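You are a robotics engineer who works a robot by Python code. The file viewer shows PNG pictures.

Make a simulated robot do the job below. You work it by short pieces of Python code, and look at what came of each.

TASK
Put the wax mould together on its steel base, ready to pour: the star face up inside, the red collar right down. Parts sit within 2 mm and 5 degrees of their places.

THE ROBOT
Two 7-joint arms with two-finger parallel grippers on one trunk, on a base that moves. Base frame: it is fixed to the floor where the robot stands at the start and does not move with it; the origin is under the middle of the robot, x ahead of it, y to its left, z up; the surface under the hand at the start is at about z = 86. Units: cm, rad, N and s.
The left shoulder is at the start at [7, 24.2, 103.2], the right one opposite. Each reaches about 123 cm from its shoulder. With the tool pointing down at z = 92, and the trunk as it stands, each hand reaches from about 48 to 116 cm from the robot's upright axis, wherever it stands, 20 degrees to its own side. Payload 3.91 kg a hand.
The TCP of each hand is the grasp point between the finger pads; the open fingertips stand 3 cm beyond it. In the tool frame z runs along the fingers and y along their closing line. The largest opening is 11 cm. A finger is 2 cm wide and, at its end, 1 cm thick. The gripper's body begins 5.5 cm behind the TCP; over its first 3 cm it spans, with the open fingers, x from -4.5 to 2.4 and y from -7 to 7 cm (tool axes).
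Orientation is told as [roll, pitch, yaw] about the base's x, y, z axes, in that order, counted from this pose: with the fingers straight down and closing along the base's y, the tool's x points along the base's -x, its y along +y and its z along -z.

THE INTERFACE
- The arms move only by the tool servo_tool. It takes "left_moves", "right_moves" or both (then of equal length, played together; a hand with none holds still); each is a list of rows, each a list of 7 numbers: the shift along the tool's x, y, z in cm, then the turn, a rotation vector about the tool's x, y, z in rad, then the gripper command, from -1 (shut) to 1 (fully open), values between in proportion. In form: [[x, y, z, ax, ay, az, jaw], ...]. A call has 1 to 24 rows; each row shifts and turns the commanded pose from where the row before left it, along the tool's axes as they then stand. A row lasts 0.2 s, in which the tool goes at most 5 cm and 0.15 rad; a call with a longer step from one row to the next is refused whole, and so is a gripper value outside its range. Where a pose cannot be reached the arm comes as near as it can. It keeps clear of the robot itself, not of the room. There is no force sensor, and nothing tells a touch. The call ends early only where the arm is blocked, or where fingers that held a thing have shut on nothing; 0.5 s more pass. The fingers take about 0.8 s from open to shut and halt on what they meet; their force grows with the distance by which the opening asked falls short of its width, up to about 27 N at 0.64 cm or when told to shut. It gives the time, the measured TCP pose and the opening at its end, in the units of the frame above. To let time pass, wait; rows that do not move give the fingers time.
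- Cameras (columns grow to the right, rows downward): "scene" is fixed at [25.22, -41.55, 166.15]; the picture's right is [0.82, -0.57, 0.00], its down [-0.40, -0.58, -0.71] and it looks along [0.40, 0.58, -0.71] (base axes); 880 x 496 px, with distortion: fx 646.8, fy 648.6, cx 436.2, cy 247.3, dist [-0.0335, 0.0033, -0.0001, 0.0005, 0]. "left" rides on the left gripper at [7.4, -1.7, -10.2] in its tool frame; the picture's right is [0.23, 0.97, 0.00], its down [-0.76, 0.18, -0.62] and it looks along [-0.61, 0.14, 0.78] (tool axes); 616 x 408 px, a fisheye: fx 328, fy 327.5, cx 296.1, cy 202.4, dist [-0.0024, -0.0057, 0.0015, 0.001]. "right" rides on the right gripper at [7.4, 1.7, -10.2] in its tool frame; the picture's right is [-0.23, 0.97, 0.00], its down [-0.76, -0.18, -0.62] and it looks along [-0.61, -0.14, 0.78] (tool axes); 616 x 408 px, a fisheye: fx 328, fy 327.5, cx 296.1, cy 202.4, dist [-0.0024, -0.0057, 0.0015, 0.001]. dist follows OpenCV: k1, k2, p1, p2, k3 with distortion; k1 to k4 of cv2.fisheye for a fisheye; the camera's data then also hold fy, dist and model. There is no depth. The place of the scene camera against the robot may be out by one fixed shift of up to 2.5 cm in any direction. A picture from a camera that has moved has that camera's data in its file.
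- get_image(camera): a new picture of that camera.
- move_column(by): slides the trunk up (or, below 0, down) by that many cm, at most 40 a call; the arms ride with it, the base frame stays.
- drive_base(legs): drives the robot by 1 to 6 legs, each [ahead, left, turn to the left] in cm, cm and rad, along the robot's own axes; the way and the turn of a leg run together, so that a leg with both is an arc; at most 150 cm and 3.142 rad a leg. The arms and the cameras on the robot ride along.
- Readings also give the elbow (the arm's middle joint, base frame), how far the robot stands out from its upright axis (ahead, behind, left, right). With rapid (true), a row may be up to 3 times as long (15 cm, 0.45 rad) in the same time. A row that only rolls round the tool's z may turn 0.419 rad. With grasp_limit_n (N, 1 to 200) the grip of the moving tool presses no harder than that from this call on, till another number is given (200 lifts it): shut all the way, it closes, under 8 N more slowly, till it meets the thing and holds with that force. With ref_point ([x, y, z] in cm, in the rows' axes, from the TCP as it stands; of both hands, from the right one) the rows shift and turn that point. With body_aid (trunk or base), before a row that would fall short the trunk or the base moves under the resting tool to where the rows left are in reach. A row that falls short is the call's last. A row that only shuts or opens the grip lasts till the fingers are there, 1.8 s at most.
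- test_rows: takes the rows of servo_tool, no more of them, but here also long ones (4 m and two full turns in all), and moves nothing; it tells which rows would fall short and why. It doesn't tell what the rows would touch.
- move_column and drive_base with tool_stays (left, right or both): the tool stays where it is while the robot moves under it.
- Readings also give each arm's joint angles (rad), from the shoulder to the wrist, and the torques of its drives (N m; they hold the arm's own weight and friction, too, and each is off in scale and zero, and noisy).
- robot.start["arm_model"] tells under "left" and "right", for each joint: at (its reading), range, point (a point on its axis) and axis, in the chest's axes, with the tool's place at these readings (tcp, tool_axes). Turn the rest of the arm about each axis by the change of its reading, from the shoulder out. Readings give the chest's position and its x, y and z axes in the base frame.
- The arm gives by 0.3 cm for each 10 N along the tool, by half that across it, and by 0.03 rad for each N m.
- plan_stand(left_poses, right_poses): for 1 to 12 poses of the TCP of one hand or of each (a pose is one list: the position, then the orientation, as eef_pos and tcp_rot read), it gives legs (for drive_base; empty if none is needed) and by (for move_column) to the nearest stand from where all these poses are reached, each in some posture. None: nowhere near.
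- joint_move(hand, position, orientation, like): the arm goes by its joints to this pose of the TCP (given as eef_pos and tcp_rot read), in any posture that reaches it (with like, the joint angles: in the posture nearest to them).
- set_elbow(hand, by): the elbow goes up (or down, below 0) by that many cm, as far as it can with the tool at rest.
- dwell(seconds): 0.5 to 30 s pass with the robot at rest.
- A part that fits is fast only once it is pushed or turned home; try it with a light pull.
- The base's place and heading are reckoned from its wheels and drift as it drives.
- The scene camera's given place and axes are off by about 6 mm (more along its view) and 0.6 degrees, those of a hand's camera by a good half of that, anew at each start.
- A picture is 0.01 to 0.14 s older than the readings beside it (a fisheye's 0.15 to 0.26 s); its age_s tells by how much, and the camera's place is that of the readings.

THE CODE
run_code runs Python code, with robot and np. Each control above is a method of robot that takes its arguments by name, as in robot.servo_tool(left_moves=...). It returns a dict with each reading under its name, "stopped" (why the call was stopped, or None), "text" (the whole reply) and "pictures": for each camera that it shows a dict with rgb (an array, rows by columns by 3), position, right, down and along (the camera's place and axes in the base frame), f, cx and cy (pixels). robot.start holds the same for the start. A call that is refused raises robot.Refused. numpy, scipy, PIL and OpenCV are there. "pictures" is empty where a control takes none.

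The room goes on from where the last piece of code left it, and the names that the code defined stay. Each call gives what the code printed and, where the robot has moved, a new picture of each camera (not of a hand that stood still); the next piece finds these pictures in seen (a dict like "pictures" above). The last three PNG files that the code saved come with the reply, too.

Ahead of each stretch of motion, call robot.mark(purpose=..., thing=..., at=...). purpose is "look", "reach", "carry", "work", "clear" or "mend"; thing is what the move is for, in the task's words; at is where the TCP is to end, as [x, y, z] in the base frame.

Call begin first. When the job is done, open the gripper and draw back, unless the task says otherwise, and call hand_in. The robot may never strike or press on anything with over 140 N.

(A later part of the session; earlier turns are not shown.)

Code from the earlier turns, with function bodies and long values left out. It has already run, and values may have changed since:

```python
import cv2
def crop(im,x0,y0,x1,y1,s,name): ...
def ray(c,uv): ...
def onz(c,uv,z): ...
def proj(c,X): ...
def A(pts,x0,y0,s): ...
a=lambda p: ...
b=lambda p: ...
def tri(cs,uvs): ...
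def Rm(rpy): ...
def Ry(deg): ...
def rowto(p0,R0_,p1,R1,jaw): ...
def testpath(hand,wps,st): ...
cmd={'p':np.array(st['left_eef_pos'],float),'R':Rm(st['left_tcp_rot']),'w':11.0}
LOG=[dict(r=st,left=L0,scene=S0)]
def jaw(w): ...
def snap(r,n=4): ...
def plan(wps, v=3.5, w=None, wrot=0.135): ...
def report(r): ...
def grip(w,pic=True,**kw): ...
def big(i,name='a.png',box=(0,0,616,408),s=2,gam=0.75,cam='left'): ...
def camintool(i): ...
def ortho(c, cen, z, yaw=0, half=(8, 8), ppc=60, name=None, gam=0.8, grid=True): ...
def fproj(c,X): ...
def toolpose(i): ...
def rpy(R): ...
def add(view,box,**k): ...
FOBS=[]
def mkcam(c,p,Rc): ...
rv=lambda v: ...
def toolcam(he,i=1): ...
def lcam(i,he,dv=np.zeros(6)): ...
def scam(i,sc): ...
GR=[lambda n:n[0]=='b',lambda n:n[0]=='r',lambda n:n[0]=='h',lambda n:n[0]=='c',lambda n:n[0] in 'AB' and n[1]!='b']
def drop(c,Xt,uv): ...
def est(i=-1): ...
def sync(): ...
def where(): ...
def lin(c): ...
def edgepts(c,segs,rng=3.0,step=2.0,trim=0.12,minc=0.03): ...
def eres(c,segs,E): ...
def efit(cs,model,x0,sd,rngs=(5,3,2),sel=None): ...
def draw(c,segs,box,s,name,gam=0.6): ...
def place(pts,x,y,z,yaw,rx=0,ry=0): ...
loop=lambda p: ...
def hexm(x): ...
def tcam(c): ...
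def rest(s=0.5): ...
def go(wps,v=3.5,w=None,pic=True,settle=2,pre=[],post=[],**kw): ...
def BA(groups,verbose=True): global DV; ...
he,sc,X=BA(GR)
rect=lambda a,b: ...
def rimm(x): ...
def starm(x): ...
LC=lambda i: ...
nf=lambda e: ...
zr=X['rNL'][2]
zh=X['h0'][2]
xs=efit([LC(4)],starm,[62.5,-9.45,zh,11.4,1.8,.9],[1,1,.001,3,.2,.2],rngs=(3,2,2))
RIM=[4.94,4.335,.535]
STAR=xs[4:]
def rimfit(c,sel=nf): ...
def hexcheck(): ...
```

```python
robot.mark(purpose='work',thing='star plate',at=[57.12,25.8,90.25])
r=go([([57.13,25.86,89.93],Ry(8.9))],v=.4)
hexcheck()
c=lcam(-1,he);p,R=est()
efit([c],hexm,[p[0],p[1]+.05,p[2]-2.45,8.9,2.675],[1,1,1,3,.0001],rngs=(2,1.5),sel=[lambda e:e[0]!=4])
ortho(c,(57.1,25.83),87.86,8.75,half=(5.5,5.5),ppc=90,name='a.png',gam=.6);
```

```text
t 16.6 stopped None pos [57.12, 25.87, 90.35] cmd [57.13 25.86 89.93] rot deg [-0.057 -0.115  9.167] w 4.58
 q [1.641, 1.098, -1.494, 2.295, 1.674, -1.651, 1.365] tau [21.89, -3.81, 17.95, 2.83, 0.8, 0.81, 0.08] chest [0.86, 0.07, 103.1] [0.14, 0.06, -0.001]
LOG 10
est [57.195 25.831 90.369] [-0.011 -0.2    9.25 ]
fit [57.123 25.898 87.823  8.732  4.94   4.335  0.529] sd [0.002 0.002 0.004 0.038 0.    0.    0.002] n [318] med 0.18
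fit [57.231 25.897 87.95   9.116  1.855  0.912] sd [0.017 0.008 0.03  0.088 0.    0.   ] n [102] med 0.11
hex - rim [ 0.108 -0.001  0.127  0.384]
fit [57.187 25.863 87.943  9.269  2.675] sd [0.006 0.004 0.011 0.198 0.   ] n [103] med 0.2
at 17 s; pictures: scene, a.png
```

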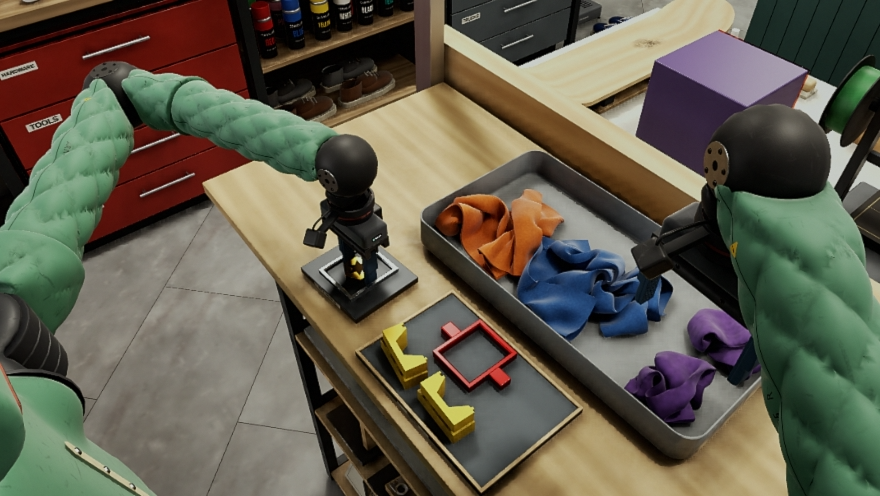

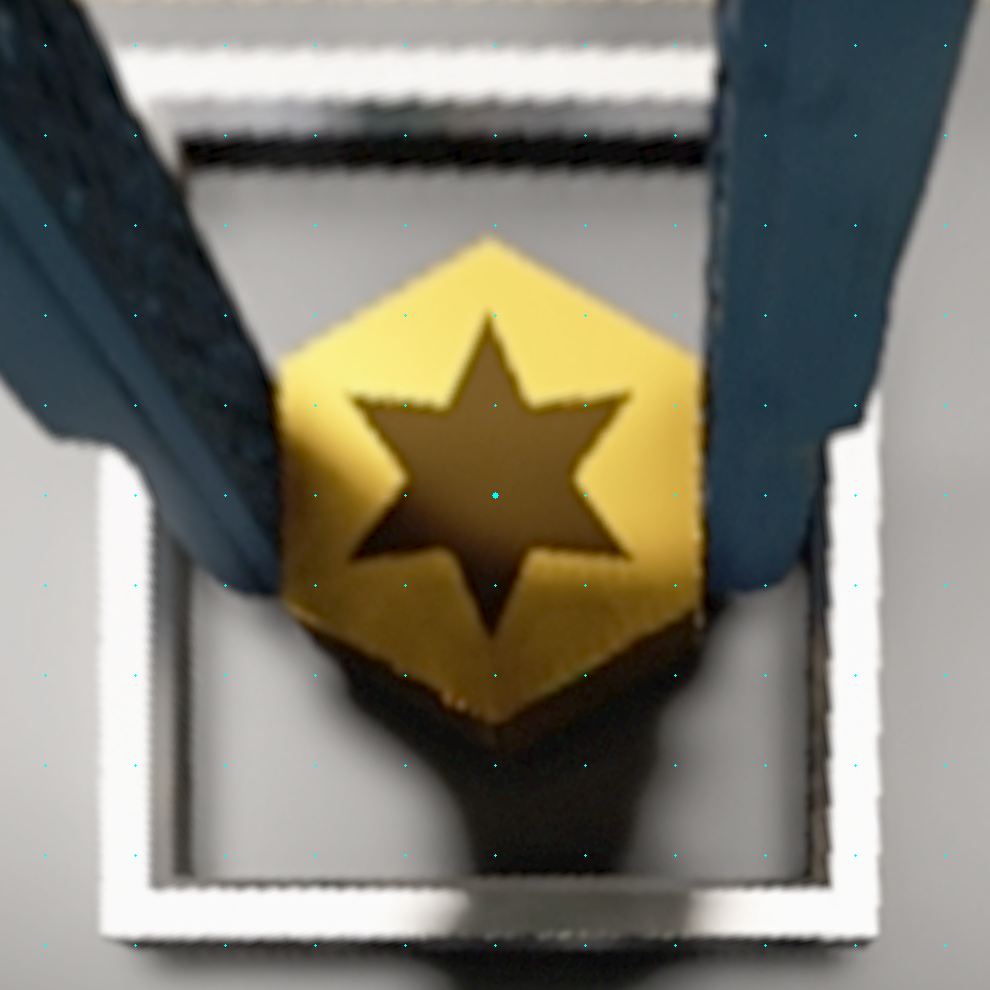

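```python
stn={'left_eef_pos':cmd['p'],'left_tcp_rot':np.radians(rpy(cmd['R']))}
print(testpath('left',[[57,25.8,96,8],[53.3,-3.6,96,-89],[53.3,-3.6,92,-89],[53.3,-3.6,98,-89],[57.5,23,98,8.7],[57.5,23,92.6,8.7],[57.5,23,97,8.7],[53,6.8,96,83.3],[53,6.8,92,83.3]],stn))
robot.mark(purpose='clear',thing='star plate',at=[57.15,25.85,93])
grip(5.15,pic=False)
def seq(parts,settle=2,pic=True,**kw):
    rows=[]
    for wps,v,w in parts:
        rr,p,R,w1=plan(wps,v,w);cmd.update(p=p,R=R,w=w1);rows+=rr
    r=robot.servo_tool(left_moves=rows+[[0,0,0,0,0,0,jaw(cmd['w'])]]*(settle if pic else 0),**kw);report(r)
    if pic: snap(r);print('LOG',len(LOG)-1);where()
    return r
go([([57.15,25.85,92.6],Ry(8.9))],v=1.4,pic=False)
robot.mark(purpose='reach',thing='first mould half',at=[53.33,-3.56,92.25])
r=go([([56.6,22,96],Ry(-3),3),([53.6,-1.5,96.3],Ry(-82)),([53.33,-3.56,95.3],Ry(-89.2),2)],w=3.2)
big(11,'a.png',gam=0.8)
big(11,'b.png',(290,220,430,330),8,gam=0.6,cam='scene')
```

```text
every row is in reach
t 17.4 stopped None pos [57.02, 25.74, 90.36] cmd [57.13 25.86 89.93] rot deg [-0.057 -0.229  8.881] w 5.09
 q [1.639, 1.1, -1.494, 2.297, 1.674, -1.649, 1.36] tau [22.78, -4.98, 17.66, 2.51, 0.48, 0.58, 0.08] chest [0.84, 0.07, 103.09] [0.14, 0.06, -0.001]
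t 18.3 stopped None pos [57.06, 25.33, 92.61] cmd [57.15 25.85 92.6 ] rot deg [ 0.    -0.057  8.766] w 5.16
 q [1.663, 1.091, -1.468, 2.292, 1.716, -1.677, 1.363] tau [25.41, -3.23, 20.97, -1.05, -0.04, -0.12, 0.21] chest [0.85, 0.02, 103.09] [0.14, 0.05, -0.001]
t 22.5 stopped None pos [53.26, -3.67, 95.56] cmd [53.33 -3.56 95.3 ] rot deg [  0.229   0.401 -89.038] w 3.17
 q [1.66, 0.475, -1.396, 2.189, 1.752, -1.707, 0.18] tau [34.27, -1.34, 22.24, -2.39, 0.07, -0.28, 0.17] chest [0.99, -0.23, 103.06] [0.14, 0.06, -0.001]
LOG 11
est [53.305 -3.707 95.55 ] [  0.148   0.401 -88.975]
at 22 s; pictures: scene, left, a.png, b.png
```

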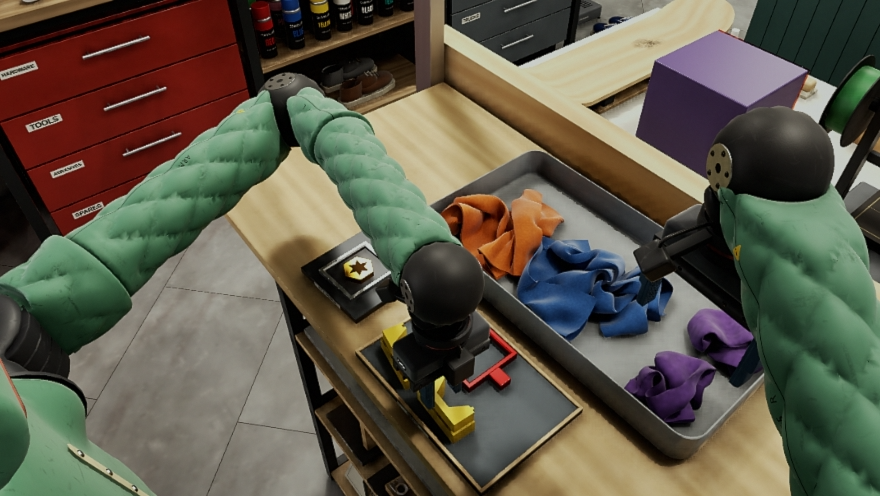

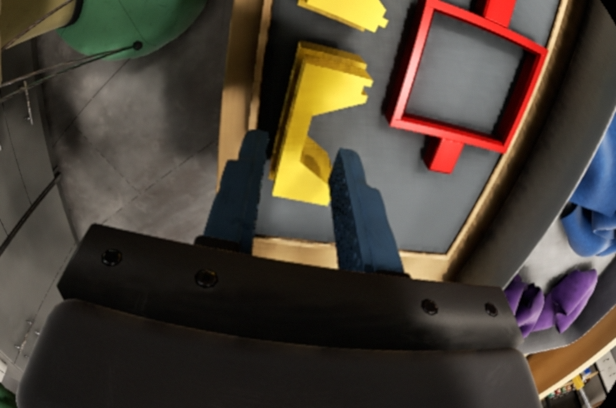

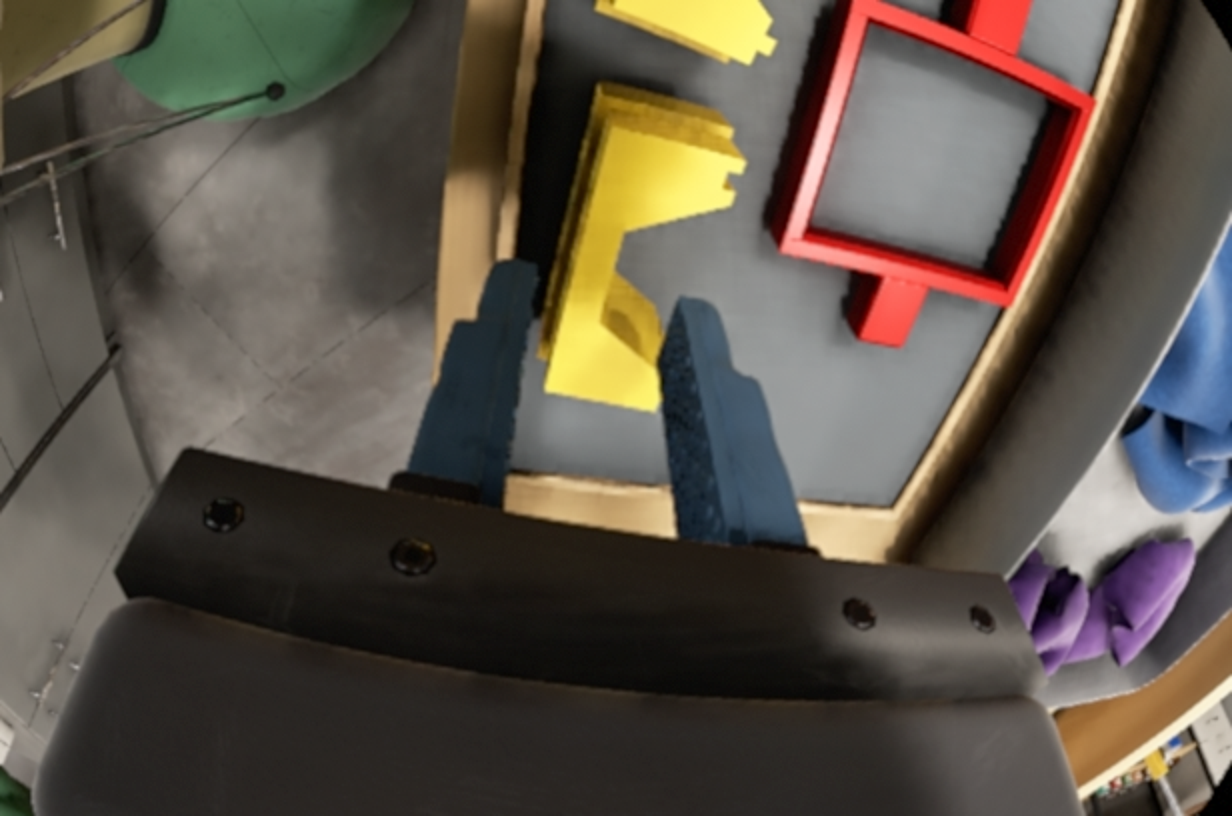

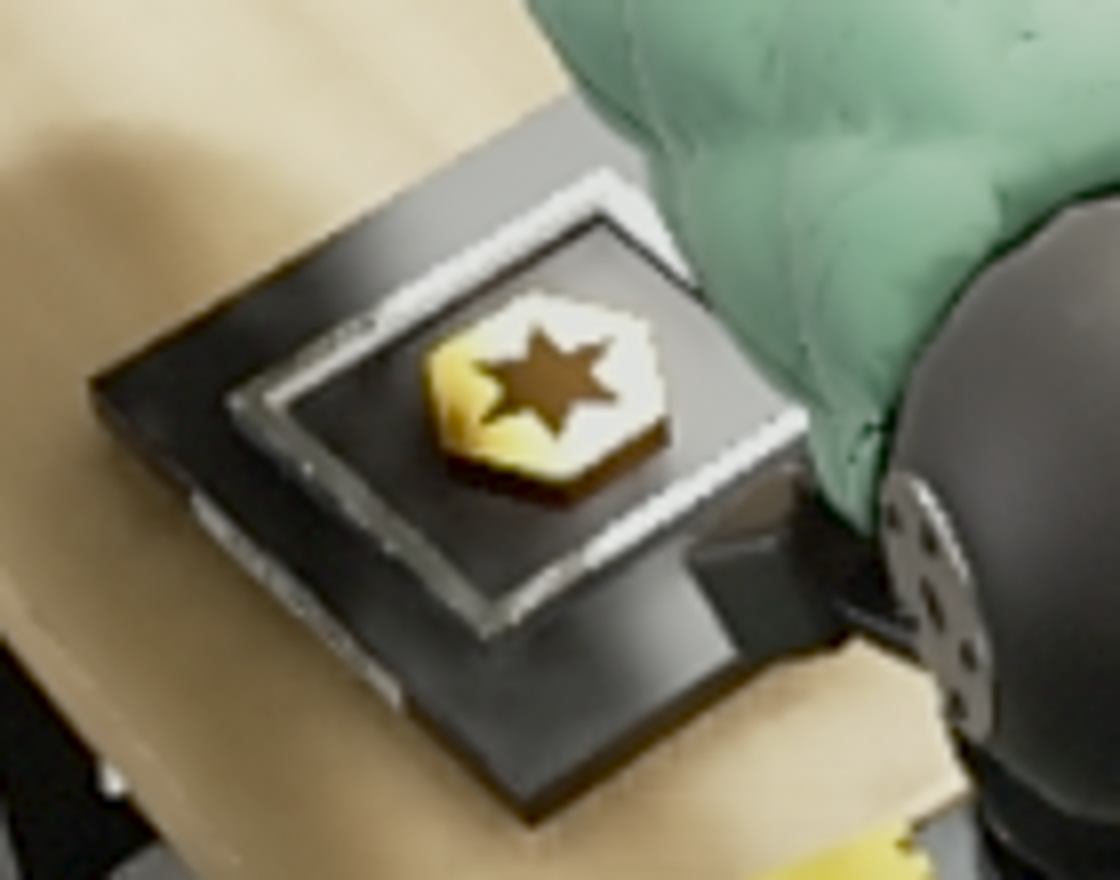

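```python
s=scam(11,sc)
x=efit([s],hexm,[57.1,25.8,87.97,9,2.675],[1,1,.001,5,.1],rngs=(2,1.5))
x=efit([s],starm,[57.1,25.8,87.99,9,*STAR],[1,1,.001,5,.1,.1],rngs=(1.5,1.5))
efit([scam(0,sc)],hexm,[62.5,-9.5,zh,11,2.675],[1,1,.001,5,.1],rngs=(2,1.5));efit([scam(0,sc)],starm,[62.5,-9.5,zh,11,*STAR],[1,1,.001,5,.1,.1],rngs=(1.5,1.5))
big(11,'a.png',(230,0,410,220),6,gam=1.0)
big(11,'b.png',(370,0,570,190),6,gam=.7)
```

```text
fit [57.166 25.933 87.97   8.559  2.645] sd [0.017 0.018 0.001 0.95  0.014] n [28] med 0.1
fit [57.187 25.981 87.99   8.558  1.884  0.873] sd [0.019 0.023 0.001 0.715 0.06  0.026] n [20] med 0.09
fit [62.477 -9.472 87.453 11.437  2.652] sd [0.011 0.011 0.001 0.608 0.009] n [38] med 0.09
fit [62.516 -9.45  87.453 11.673  1.903  0.894] sd [0.012 0.012 0.001 0.393 0.039 0.019] n [32] med 0.08
at 22 s; pictures: a.png, b.png
```

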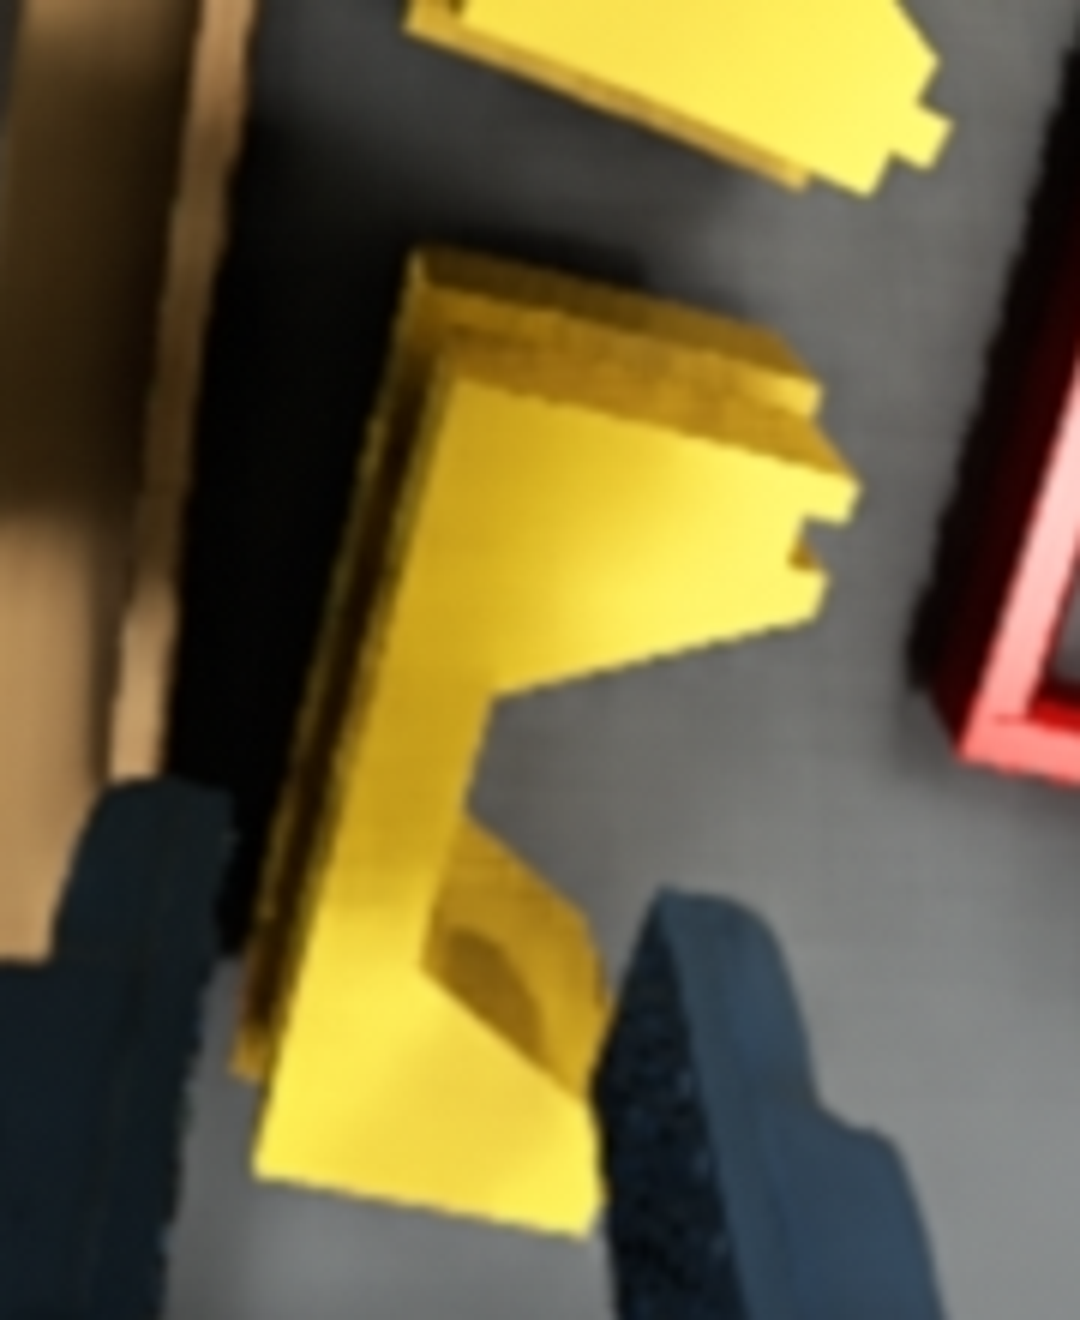

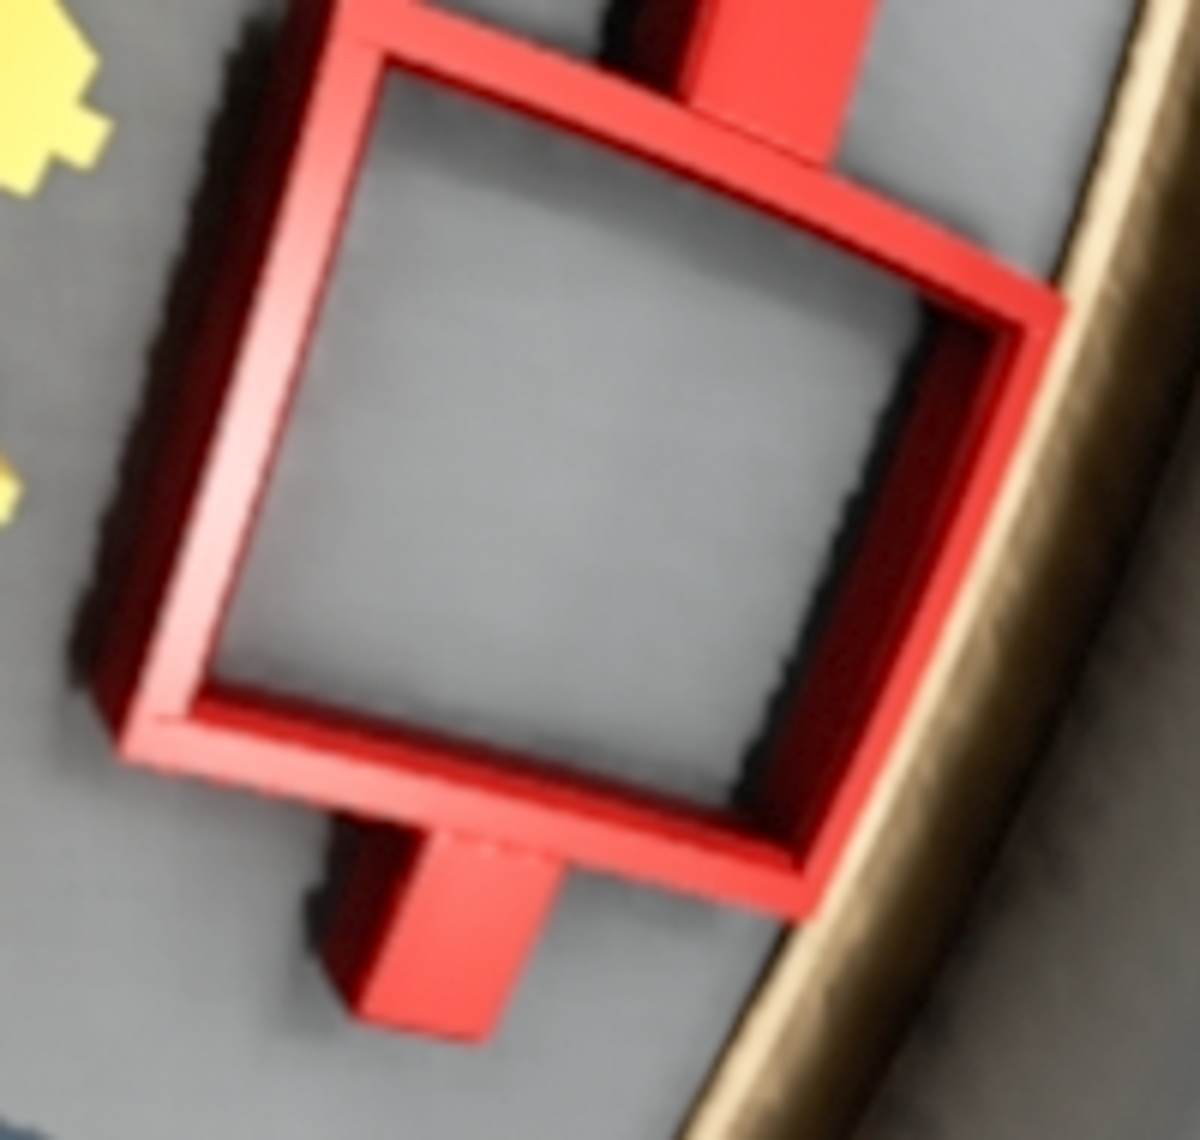

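```python
add(('l',11),(230,0,6),B0=(458,378),B1=(864,484),B3=(495,698),B4=(420,966),B7=(251,1176))
add(('l',11),(370,0,6),cFL=(1071,300),cFR=(806,924),cNR=(116,755))
for uv,Xf in [((235,795),(1,-1.59)),((662,888),(1,1.59)),((592,1070),(-1,1.59))]: FOBS.append((A([uv],230,0,6)[0],Xf))
he,sc,X=BA(GR)
for n in X: print(n,X[n])
def halfpts(Lh,D,ap): 
    Rr=ap/np.cos(np.pi/6)
    return [[-Lh,-D],[-Lh,0],[-Rr,0],[-Rr/2,-ap],[Rr/2,-ap],[Rr,0],[Lh,0],[Lh,-D]]
def halfm(x):
    sg=loop(place(halfpts(*x[4:7]),*x[:4],*x[7:9]));return [sg[k] for k in (0,2,3,4,6,7)]
zB=X['B0'][2]
for i in (2,4,11):
    xb=efit([LC(i)],halfm,[56.15,-3.5,zB,-89.2,3.9,3.33,2.35],[1,1,.001,3,.2,.02,.2],rngs=(3,2,1.5))
ortho(LC(11),xb[:2],zB,xb[3],half=(5,4.5),ppc=110,name='a.png',gam=1)
draw(LC(11),halfm(xb),(230,0,410,220),5,'b.png',gam=1)
```

```text
he [ 0.128 -0.157  0.174  0.004 -0.003 -0.003] sd [0.046 0.034 0.083 0.002 0.002 0.002] 
sc [ 2.586  0.375 -0.271 -0.005  0.007  0.009] fa [0.91  2.989]
[0, 1, 2, 3, 4, 6, 11] [[ 0.013 -0.063  0.02  -0.001 -0.     0.   ]
 [ 0.098 -0.028  0.007 -0.001  0.001  0.002]
 [ 0.019 -0.22  -0.054  0.001 -0.001 -0.   ]
 [-0.116 -0.004  0.344  0.    -0.    -0.001]
 [-0.024 -0.026  0.     0.     0.    -0.001]
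 [-0.062  0.092 -0.03   0.     0.     0.   ]
 [ 0.178  0.027  0.018  0.    -0.     0.   ]]
rms 0.28771702301115815
A0 [52.996 10.748 90.772]
A1 [56.224 10.379 90.758]
A3 [53.646  8.034 90.752]
A4 [53.377  5.448 90.758]
A7 [52.069  2.945 90.764]
B0 [52.747  0.297 90.769]
B1 [56.05   0.377 90.786]
B3 [53.759 -2.247 90.759]
B4 [53.864 -4.924 90.731]
B7 [52.853 -7.51  90.775]
Bb6 [56.167 -7.717 86.536]
bFL [62.296 34.146 86.996]
bFR [64.573 19.431 87.01 ]
bNL [49.629 32.149 87.005]
bNR [51.983 17.464 87.004]
cFL [67.415  6.246 87.891]
cFR [68.126 -1.883 87.886]
cNL [58.217  5.412 87.881]
cNR [58.901 -2.7   87.882]
h0 [65.09  -8.979 87.474]
h1 [63.31  -6.977 87.474]
h2 [60.67  -7.509 87.475]
h3 [ 59.785 -10.138  87.473]
h4 [ 61.58  -12.106  87.475]
h5 [ 64.201 -11.584  87.477]
rFL [61.293 30.839 87.888]
rFR [62.601 22.214 87.876]
rNL [51.578 29.305 87.881]
rNR [52.912 20.762 87.883]
fit [ 56.208  -3.548  90.769 -88.944   3.902   3.415   2.374] sd [0.016 0.003 0.001 0.076 0.004 0.016 0.01 ] n [148] med 0.2
fit [ 56.095  -3.523  90.769 -89.068   3.899   3.315   2.333] sd [0.008 0.003 0.001 0.052 0.005 0.008 0.006] n [165] med 0.08
fit [ 56.099  -3.54   90.769 -89.121   3.898   3.307   2.33 ] sd [0.011 0.003 0.001 0.067 0.003 0.011 0.008] n [152] med 0.11
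at 22 s; pictures: a.png, b.png
```

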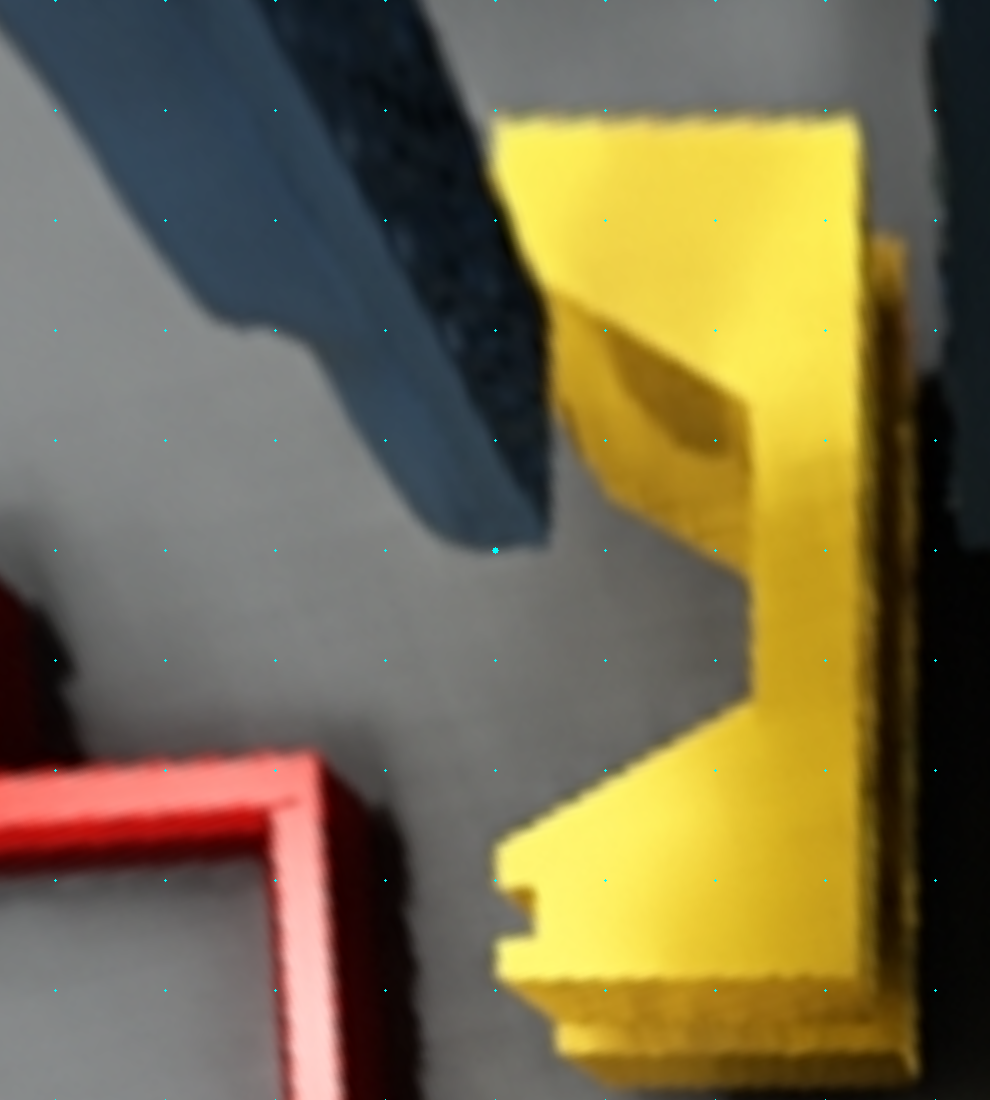

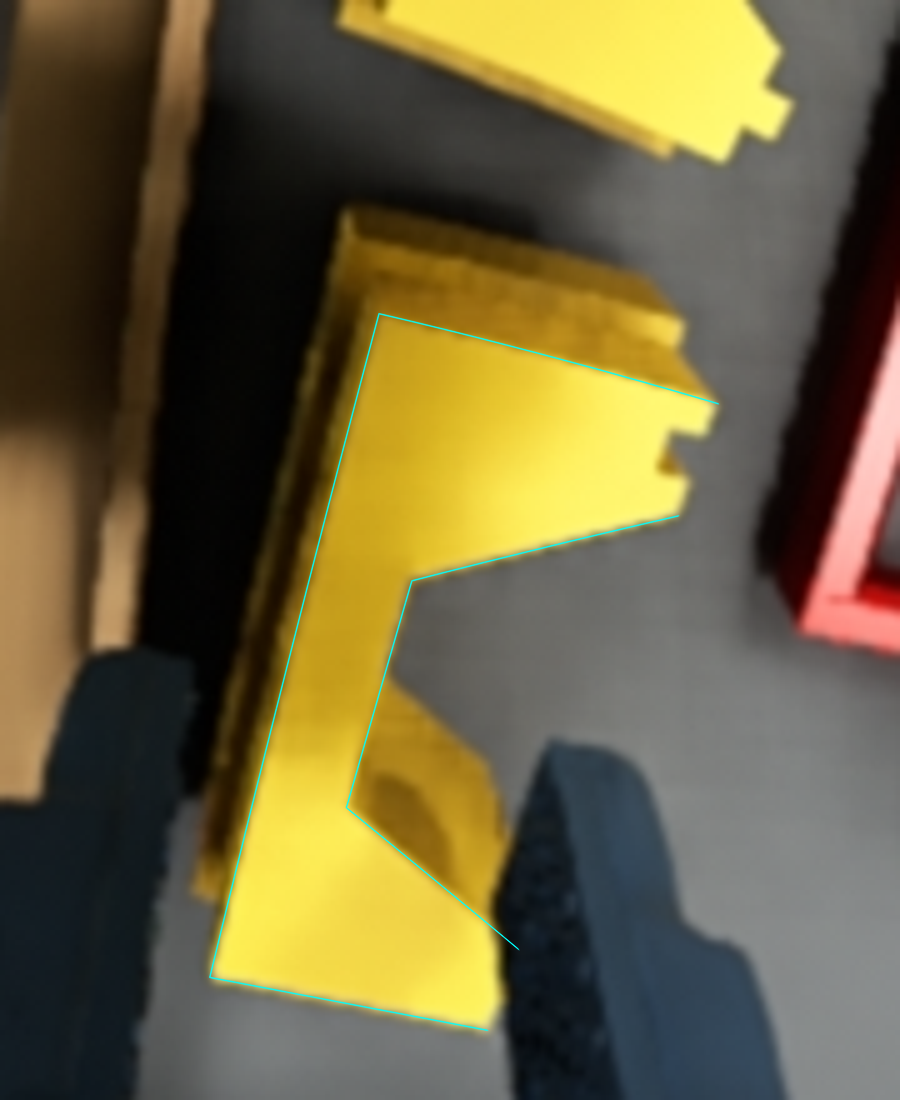

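```python
HALF=[3.9,3.31,2.33]
r=go([([53.2,-3.53,92.05],Ry(-89.2))],v=1.2)
def inhand(x0,sel=None,tilt=False):
    c=tcam(LOG[-1]['left'])
    return efit([c],halfm,[*x0,*HALF]+[0,0]*tilt,[1,1,1,3,1e-4,1e-4,1e-4]+[2,2]*tilt,rngs=(5,3,2,1.5),sel=[sel])
xh=inhand([0,2.82,-1.45,0],sel=lambda e:e[0]!=3)
draw(tcam(LOG[-1]['left']),halfm(xh),(200,40,450,280),4,'a.png',gam=.8)
```

```text
t 23.9 stopped None pos [53.09, -3.55, 92.23] cmd [53.2  -3.53 92.05] rot deg [  0.229   0.401 -88.923] w 3.17
 q [1.621, 0.48, -1.428, 2.206, 1.695, -1.686, 0.183] tau [33.47, -1.27, 21.83, -1.13, -0.18, -0.03, 0.13] chest [0.99, -0.24, 103.06] [0.14, 0.06, -0.001]
LOG 12
est [53.221 -3.533 92.292] [  0.134   0.425 -88.931]
fit [ 0.214  2.775 -1.499 -0.021  3.9    3.31   2.33 ] sd [0.005 0.002 0.009 0.065 0.    0.    0.   ] n [158] med 0.2
at 24 s; pictures: scene, left, a.png
```

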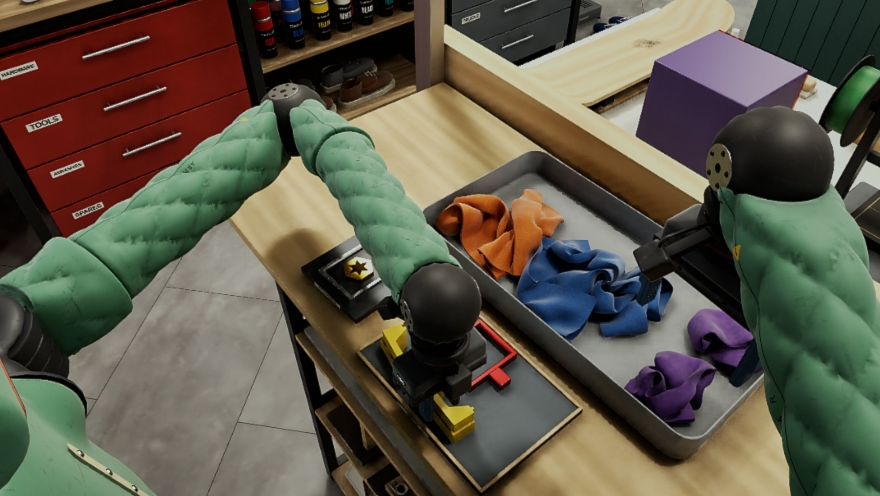

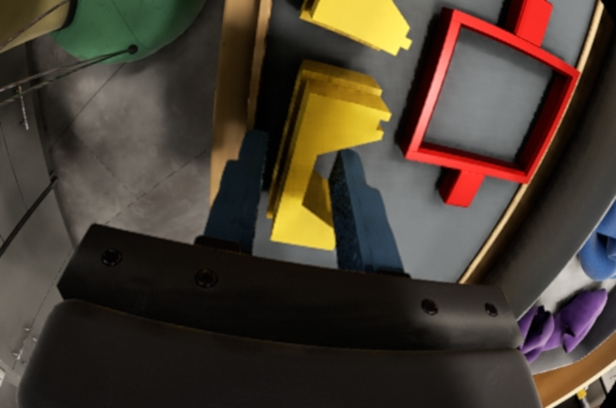

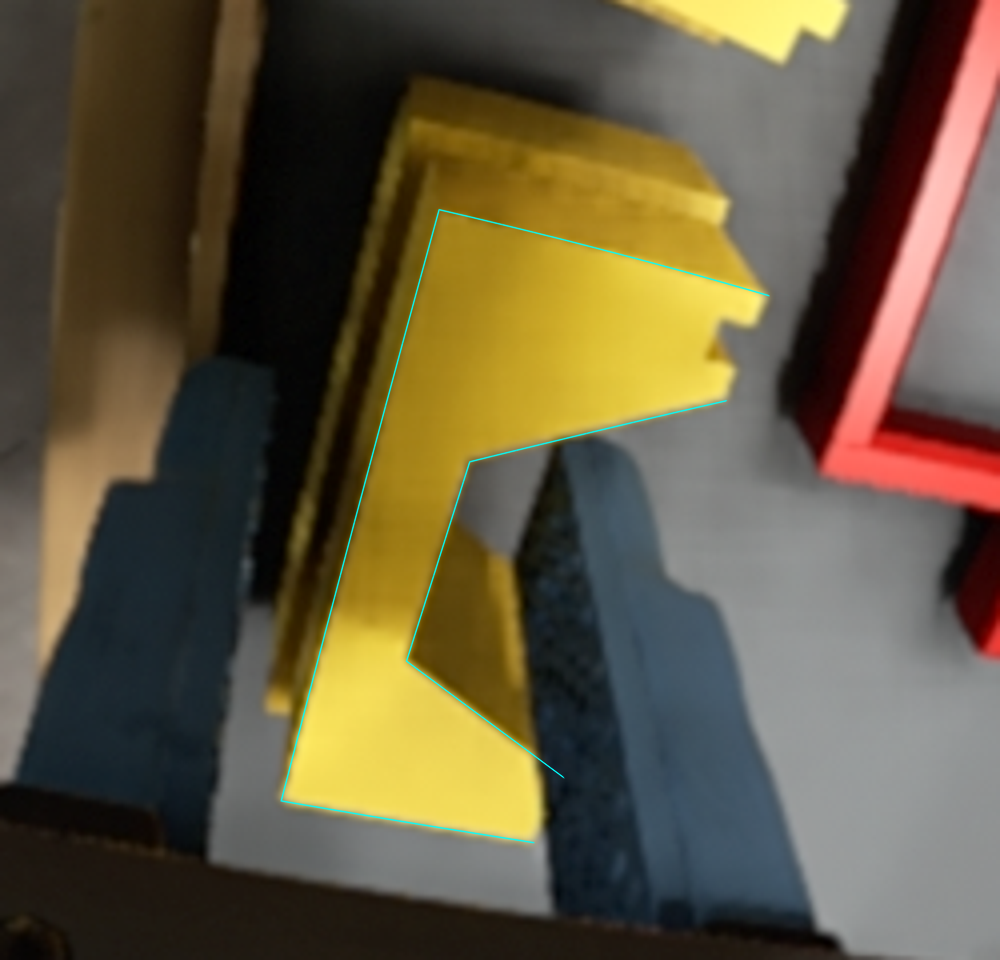

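```python
grip(0,grasp_limit_n=27)
xh=inhand([0.2,2.82,-1.5,0],sel=lambda e:e[0] in(0,1,4) or (e[0]==5 and e[1]>.55))
robot.mark(purpose='carry',thing='first mould half',at=[57.34,23.0,92.8])
r=go([([53.2,-3.6,96.8],Ry(-89.2),2.3),([53.5,-1.5,98.2],Ry(-82),3),([57.2,21.5,97.3],Ry(4)),([57.36,22.95,96],Ry(8.75),2),([57.36,22.95,94.3],Ry(8.75),1.2)])
xh=inhand([0.2,2.82,-1.5,0],sel=lambda e:e[0] in(0,1,4) or (e[0]==5 and e[1]>.55))
draw(tcam(LOG[-1]['left']),halfm(xh),(200,10,520,280),4,'a.png',gam=.8)
big(len(LOG)-1,'b.png',(290,220,430,330),8,gam=0.6,cam='scene')
```

```text
t 24.7 stopped None pos [53.06, -3.62, 92.31] cmd [53.2  -3.53 92.05] rot deg [ -0.229   0.057 -89.038] w 0.9
 q [1.627, 0.483, -1.435, 2.206, 1.702, -1.674, 0.18] tau [34.51, 0.39, 22.97, -1.02, -0.14, -0.15, 0.15] chest [1.0, -0.24, 103.06] [0.14, 0.06, -0.001]
LOG 13
fit [ 0.236  2.857 -1.429  0.106  3.9    3.31   2.33 ] sd [0.007 0.006 0.012 0.141 0.    0.    0.   ] n [90] med 0.16
t 29.6 stopped None pos [57.32, 22.79, 94.5] cmd [57.36 22.95 94.3 ] rot deg [0.172 0.115 8.652] w 0.9
 q [1.716, 1.031, -1.487, 2.276, 1.756, -1.681, 1.41] tau [27.33, -3.3, 22.17, -1.41, 0.04, -0.11, 0.3] chest [0.89, -0.02, 103.02] [0.14, 0.06, -0.001]
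LOG 14
est [57.285 22.816 94.484] [0.177 0.087 8.644]
fit [ 0.238  2.87  -1.45   0.485  3.9    3.31   2.33 ] sd [0.009 0.006 0.015 0.177 0.    0.    0.   ] n [81] med 0.18
at 30 s; pictures: scene, left, a.png, b.png
```

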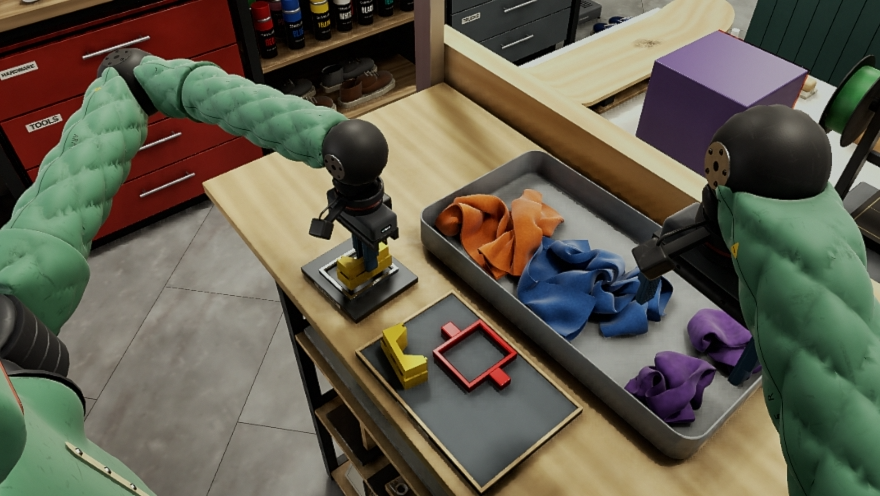

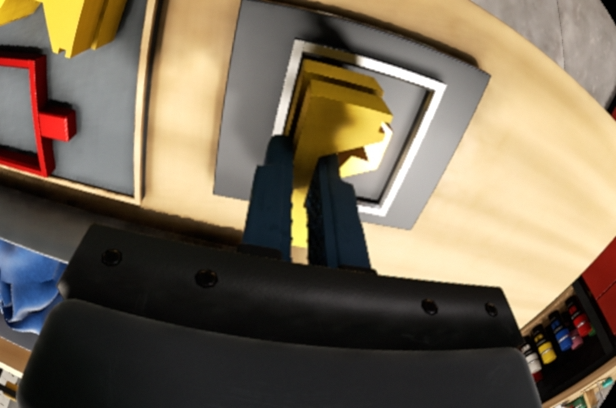

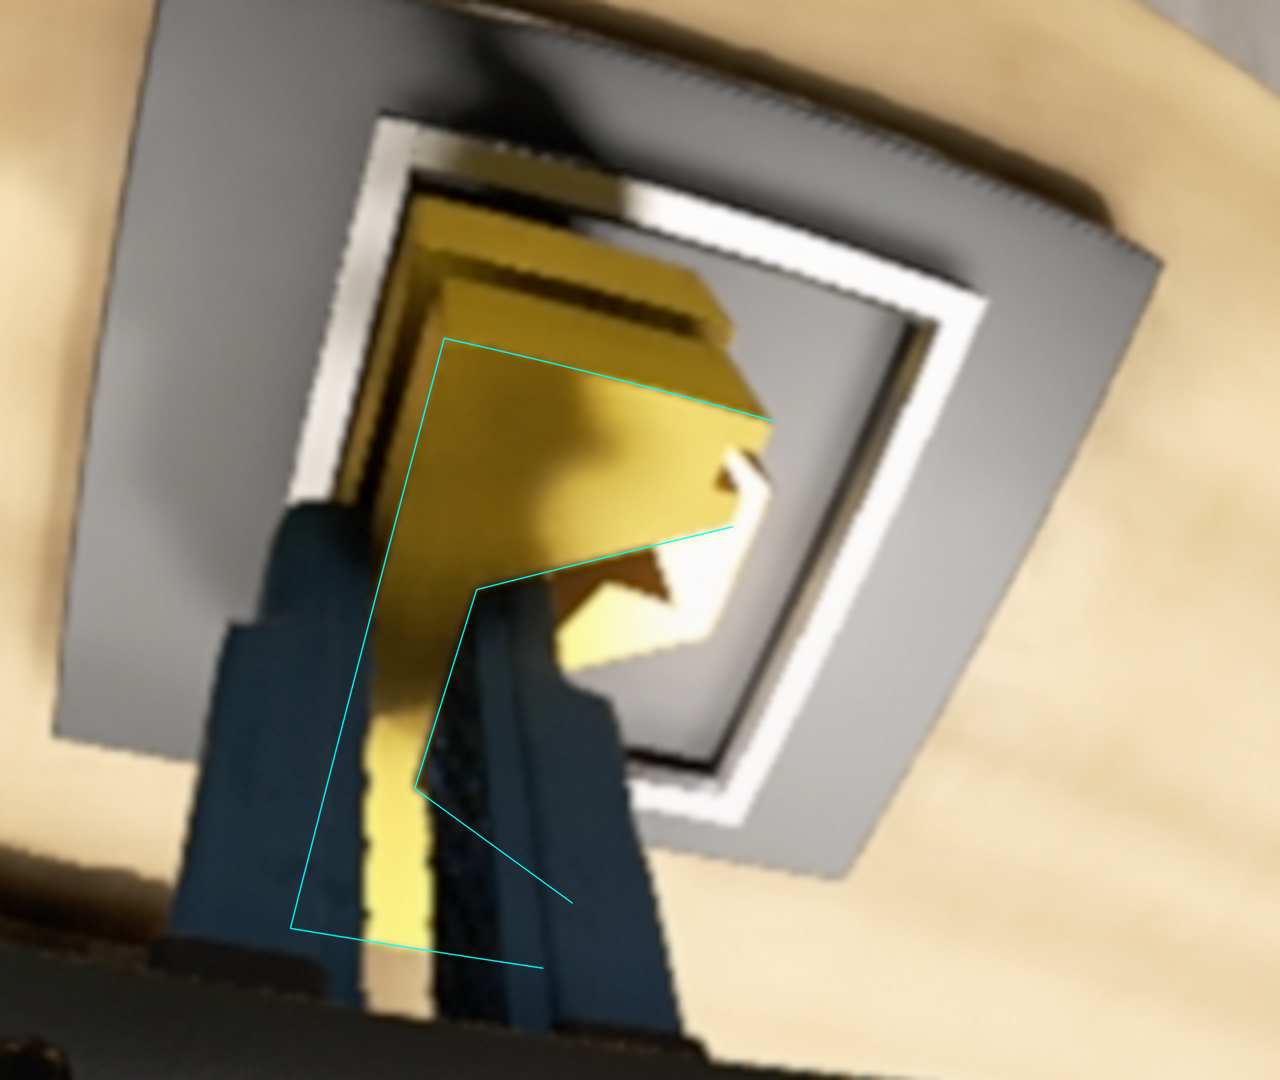

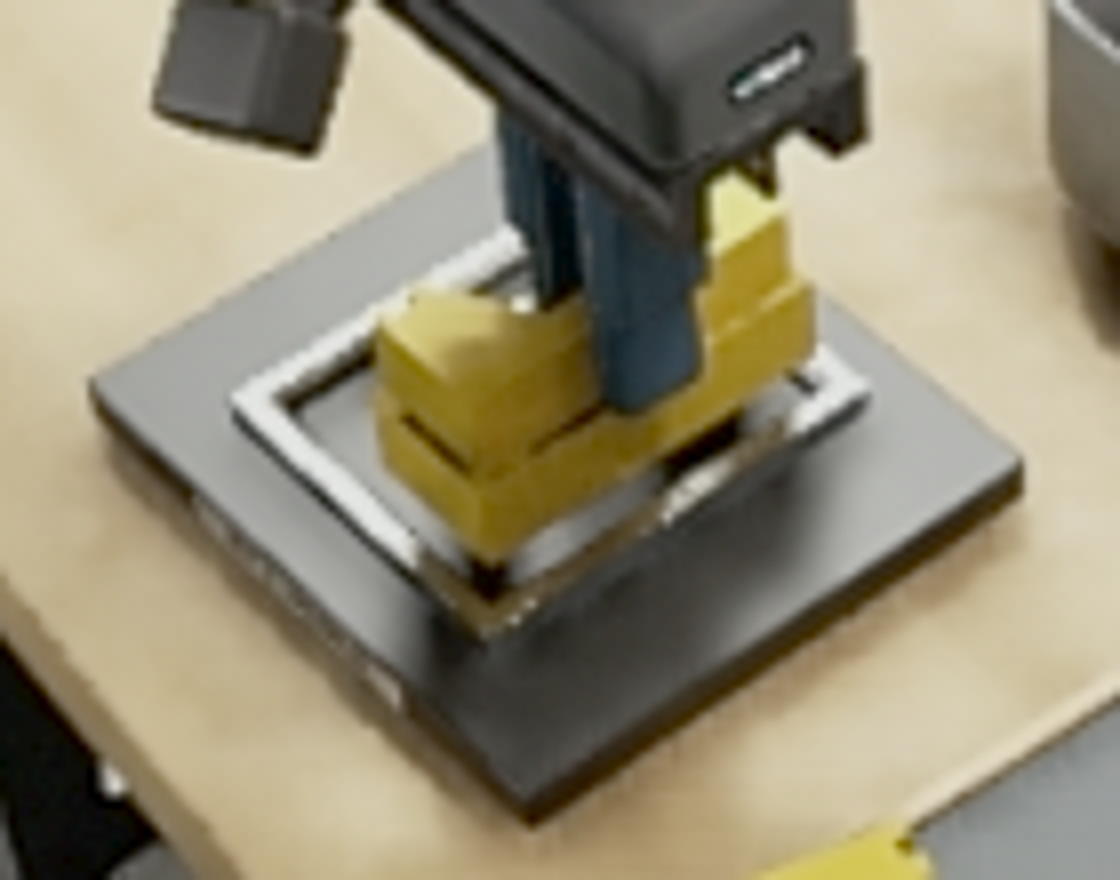

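```python
def half3(x,which=None):
    # x: pose(4), rx, ry, ledge, shoulder depth, height
    Lh,D,ap=HALF;e,hs,H=x[6:9];Rr=ap/np.cos(np.pi/6);L2=Lh+e;D2=D+e
    S=dict(tN=([-Lh,-D,0],[-Lh,0,0]),tcN=([-Rr,0,0],[-Rr/2,-ap,0]),tc=([-Rr/2,-ap,0],[Rr/2,-ap,0]),tcF=([Rr/2,-ap,0],[Rr,0,0]),tF=([Lh,0,0],[Lh,-D,0]),tB=([Lh,-D,0],[-Lh,-D,0]),
      bN=([-L2,-D2,-H],[-L2,0,-H]),sN=([-L2,-D2,-hs],[-L2,0,-hs]),sB=([L2,-D2,-hs],[-L2,-D2,-hs]),bB=([L2,-D2,-H],[-L2,-D2,-H]),
      vN1=([-Lh,0,0],[-Lh,0,-hs]),vN2=([-L2,0,-hs],[-L2,0,-H]),bF=([L2,-D2,-H],[L2,0,-H]),sF=([L2,-D2,-hs],[L2,0,-hs]),vF1=([Lh,0,0],[Lh,0,-hs]),vF2=([L2,0,-hs],[L2,0,-H]),
      bcN=([-Rr,0,-H],[-Rr/2,-ap,-H]),bcF=([Rr/2,-ap,-H],[Rr,0,-H]),vcN=([-Rr,0,0],[-Rr,0,-H]),vcF=([Rr,0,0],[Rr,0,-H]),wF1=([Lh,-D,0],[Lh,-D,-hs]),wF2=([L2,-D2,-hs],[L2,-D2,-H]))
    global HK;HK=list(S)
    Pp=place(np.array(list(S.values())).reshape(-1,3),*x[:6]).reshape(-1,2,3)
    return [(q[0],q[1]) for q in Pp]
def pick(*ks,**lim): return lambda e:HK[e[0]] in ks or (HK[e[0]] in lim and lim[HK[e[0]]][0]<=e[1]<=lim[HK[e[0]]][1])
x=efit([LC(4),LC(11)],half3,[*xb[:4],0,0,.25,2.15,4.3],[.1,.1,.001,1,1e-3,1e-3,.2,.5,.5],rngs=(2,1.5,1.5),sel=[pick('tN','tcN','tcF','tB','bF','bcN','vcN'),pick('tN','tcN','tF','tB','bN','bB','bcF','vN1','vN2','sN')])
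STEP=x[6:9]
selB=pick('tN','tcN','bN','vN1','vN2',tB=(.7,1),bB=(.55,1),tF=(.5,.66))
def inhand3(x0,sel):
    return efit([tcam(LOG[-1]['left'])],half3,[*x0,*STEP],[1,1,1,3,2,2,1e-4,1e-4,1e-4],rngs=(2.5,1.5,1.5),sel=[sel])
xh=inhand3([.23,2.85,-1.45,0,0,0],selB)
draw(tcam(LOG[-1]['left']),half3(xh),(240,30,460,270),5,'a.png',gam=.8)
PL=[6.41,7.44,0.88]
def basem(x):
    f=lambda pts,dz:place(np.c_[pts,np.full(4,dz)],*x[:6])
    return loop(f(rect(x[6],x[7]),0))+loop(f(rect(x[6]-x[8],x[7]-x[8]),0))+loop(f(rect(x[9],x[10]),-x[11]))
def outside(poly):
    poly=np.float32(poly);return lambda e:cv2.pointPolygonTest(poly,(float(e[2][0]),float(e[2][1])),True)<-3
mB=outside([(303,58),(375,75),(395,115),(385,145),(340,155),(342,180),(355,183),(375,275),(240,275),(255,165),(265,163),(270,135),(283,133)])
mH=outside([(230,125),(255,120),(318,100),(360,148),(372,155),(382,188),(396,192),(425,280),(170,280),(208,156),(220,155)])
for i,m in ((1,outside([(150,110),(188,112),(188,170),(150,200)])),(6,mH),(10,mH),(14,mB)):
    xr=efit([lcam(i,he)],basem,[57.1,25.8,87.86,8.8,0,0,*RIM,*PL],[1,1,.3,3,.3,.3,.05,1e-4,.05,.05,.05,.05],rngs=(3,1.5,1.5),sel=[m])
```

```text
fit [ 56.093  -3.538  90.777 -89.053  -0.     -0.      0.308   1.991   4.157] sd [0.001 0.002 0.002 0.032 0.001 0.001 0.003 0.026 0.007] n [197, 235] med 0.1
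fit [ 0.264  2.829 -1.496 -0.467 -1.772 -0.019  0.308  1.991  4.157] sd [0.006 0.006 0.013 0.135 0.09  0.057 0.    0.    0.   ] n [132] med 0.2
fit [57.012 25.807 87.905  8.952  0.091  0.286  4.949  4.335  0.545  6.432
  7.459  0.778] sd [0.006 0.003 0.012 0.038 0.073 0.154 0.007 0.    0.003 0.007 0.008 0.013] n [597] med 0.11
fit [56.983 25.668 87.917  8.658  0.294 -0.352  4.733  4.335  0.534  6.42
  7.308  0.588] sd [0.044 0.005 0.008 0.039 0.167 0.104 0.044 0.    0.002 0.04  0.035 0.07 ] n [431] med 0.14
fit [57.139 25.896 87.842  8.695  0.131 -0.122  4.958  4.335  0.531  6.493
  7.497  0.865] sd [0.028 0.004 0.006 0.024 0.089 0.062 0.028 0.    0.002 0.026 0.021 0.038] n [528] med 0.2
fit [57.17  25.835 87.833  9.121  0.495  0.674  4.992  4.335  0.544  6.489
  7.437  0.816] sd [0.01  0.005 0.011 0.037 0.089 0.087 0.01  0.    0.003 0.009 0.009 0.016] n [503] med 0.2
at 30 s; pictures: a.png
```

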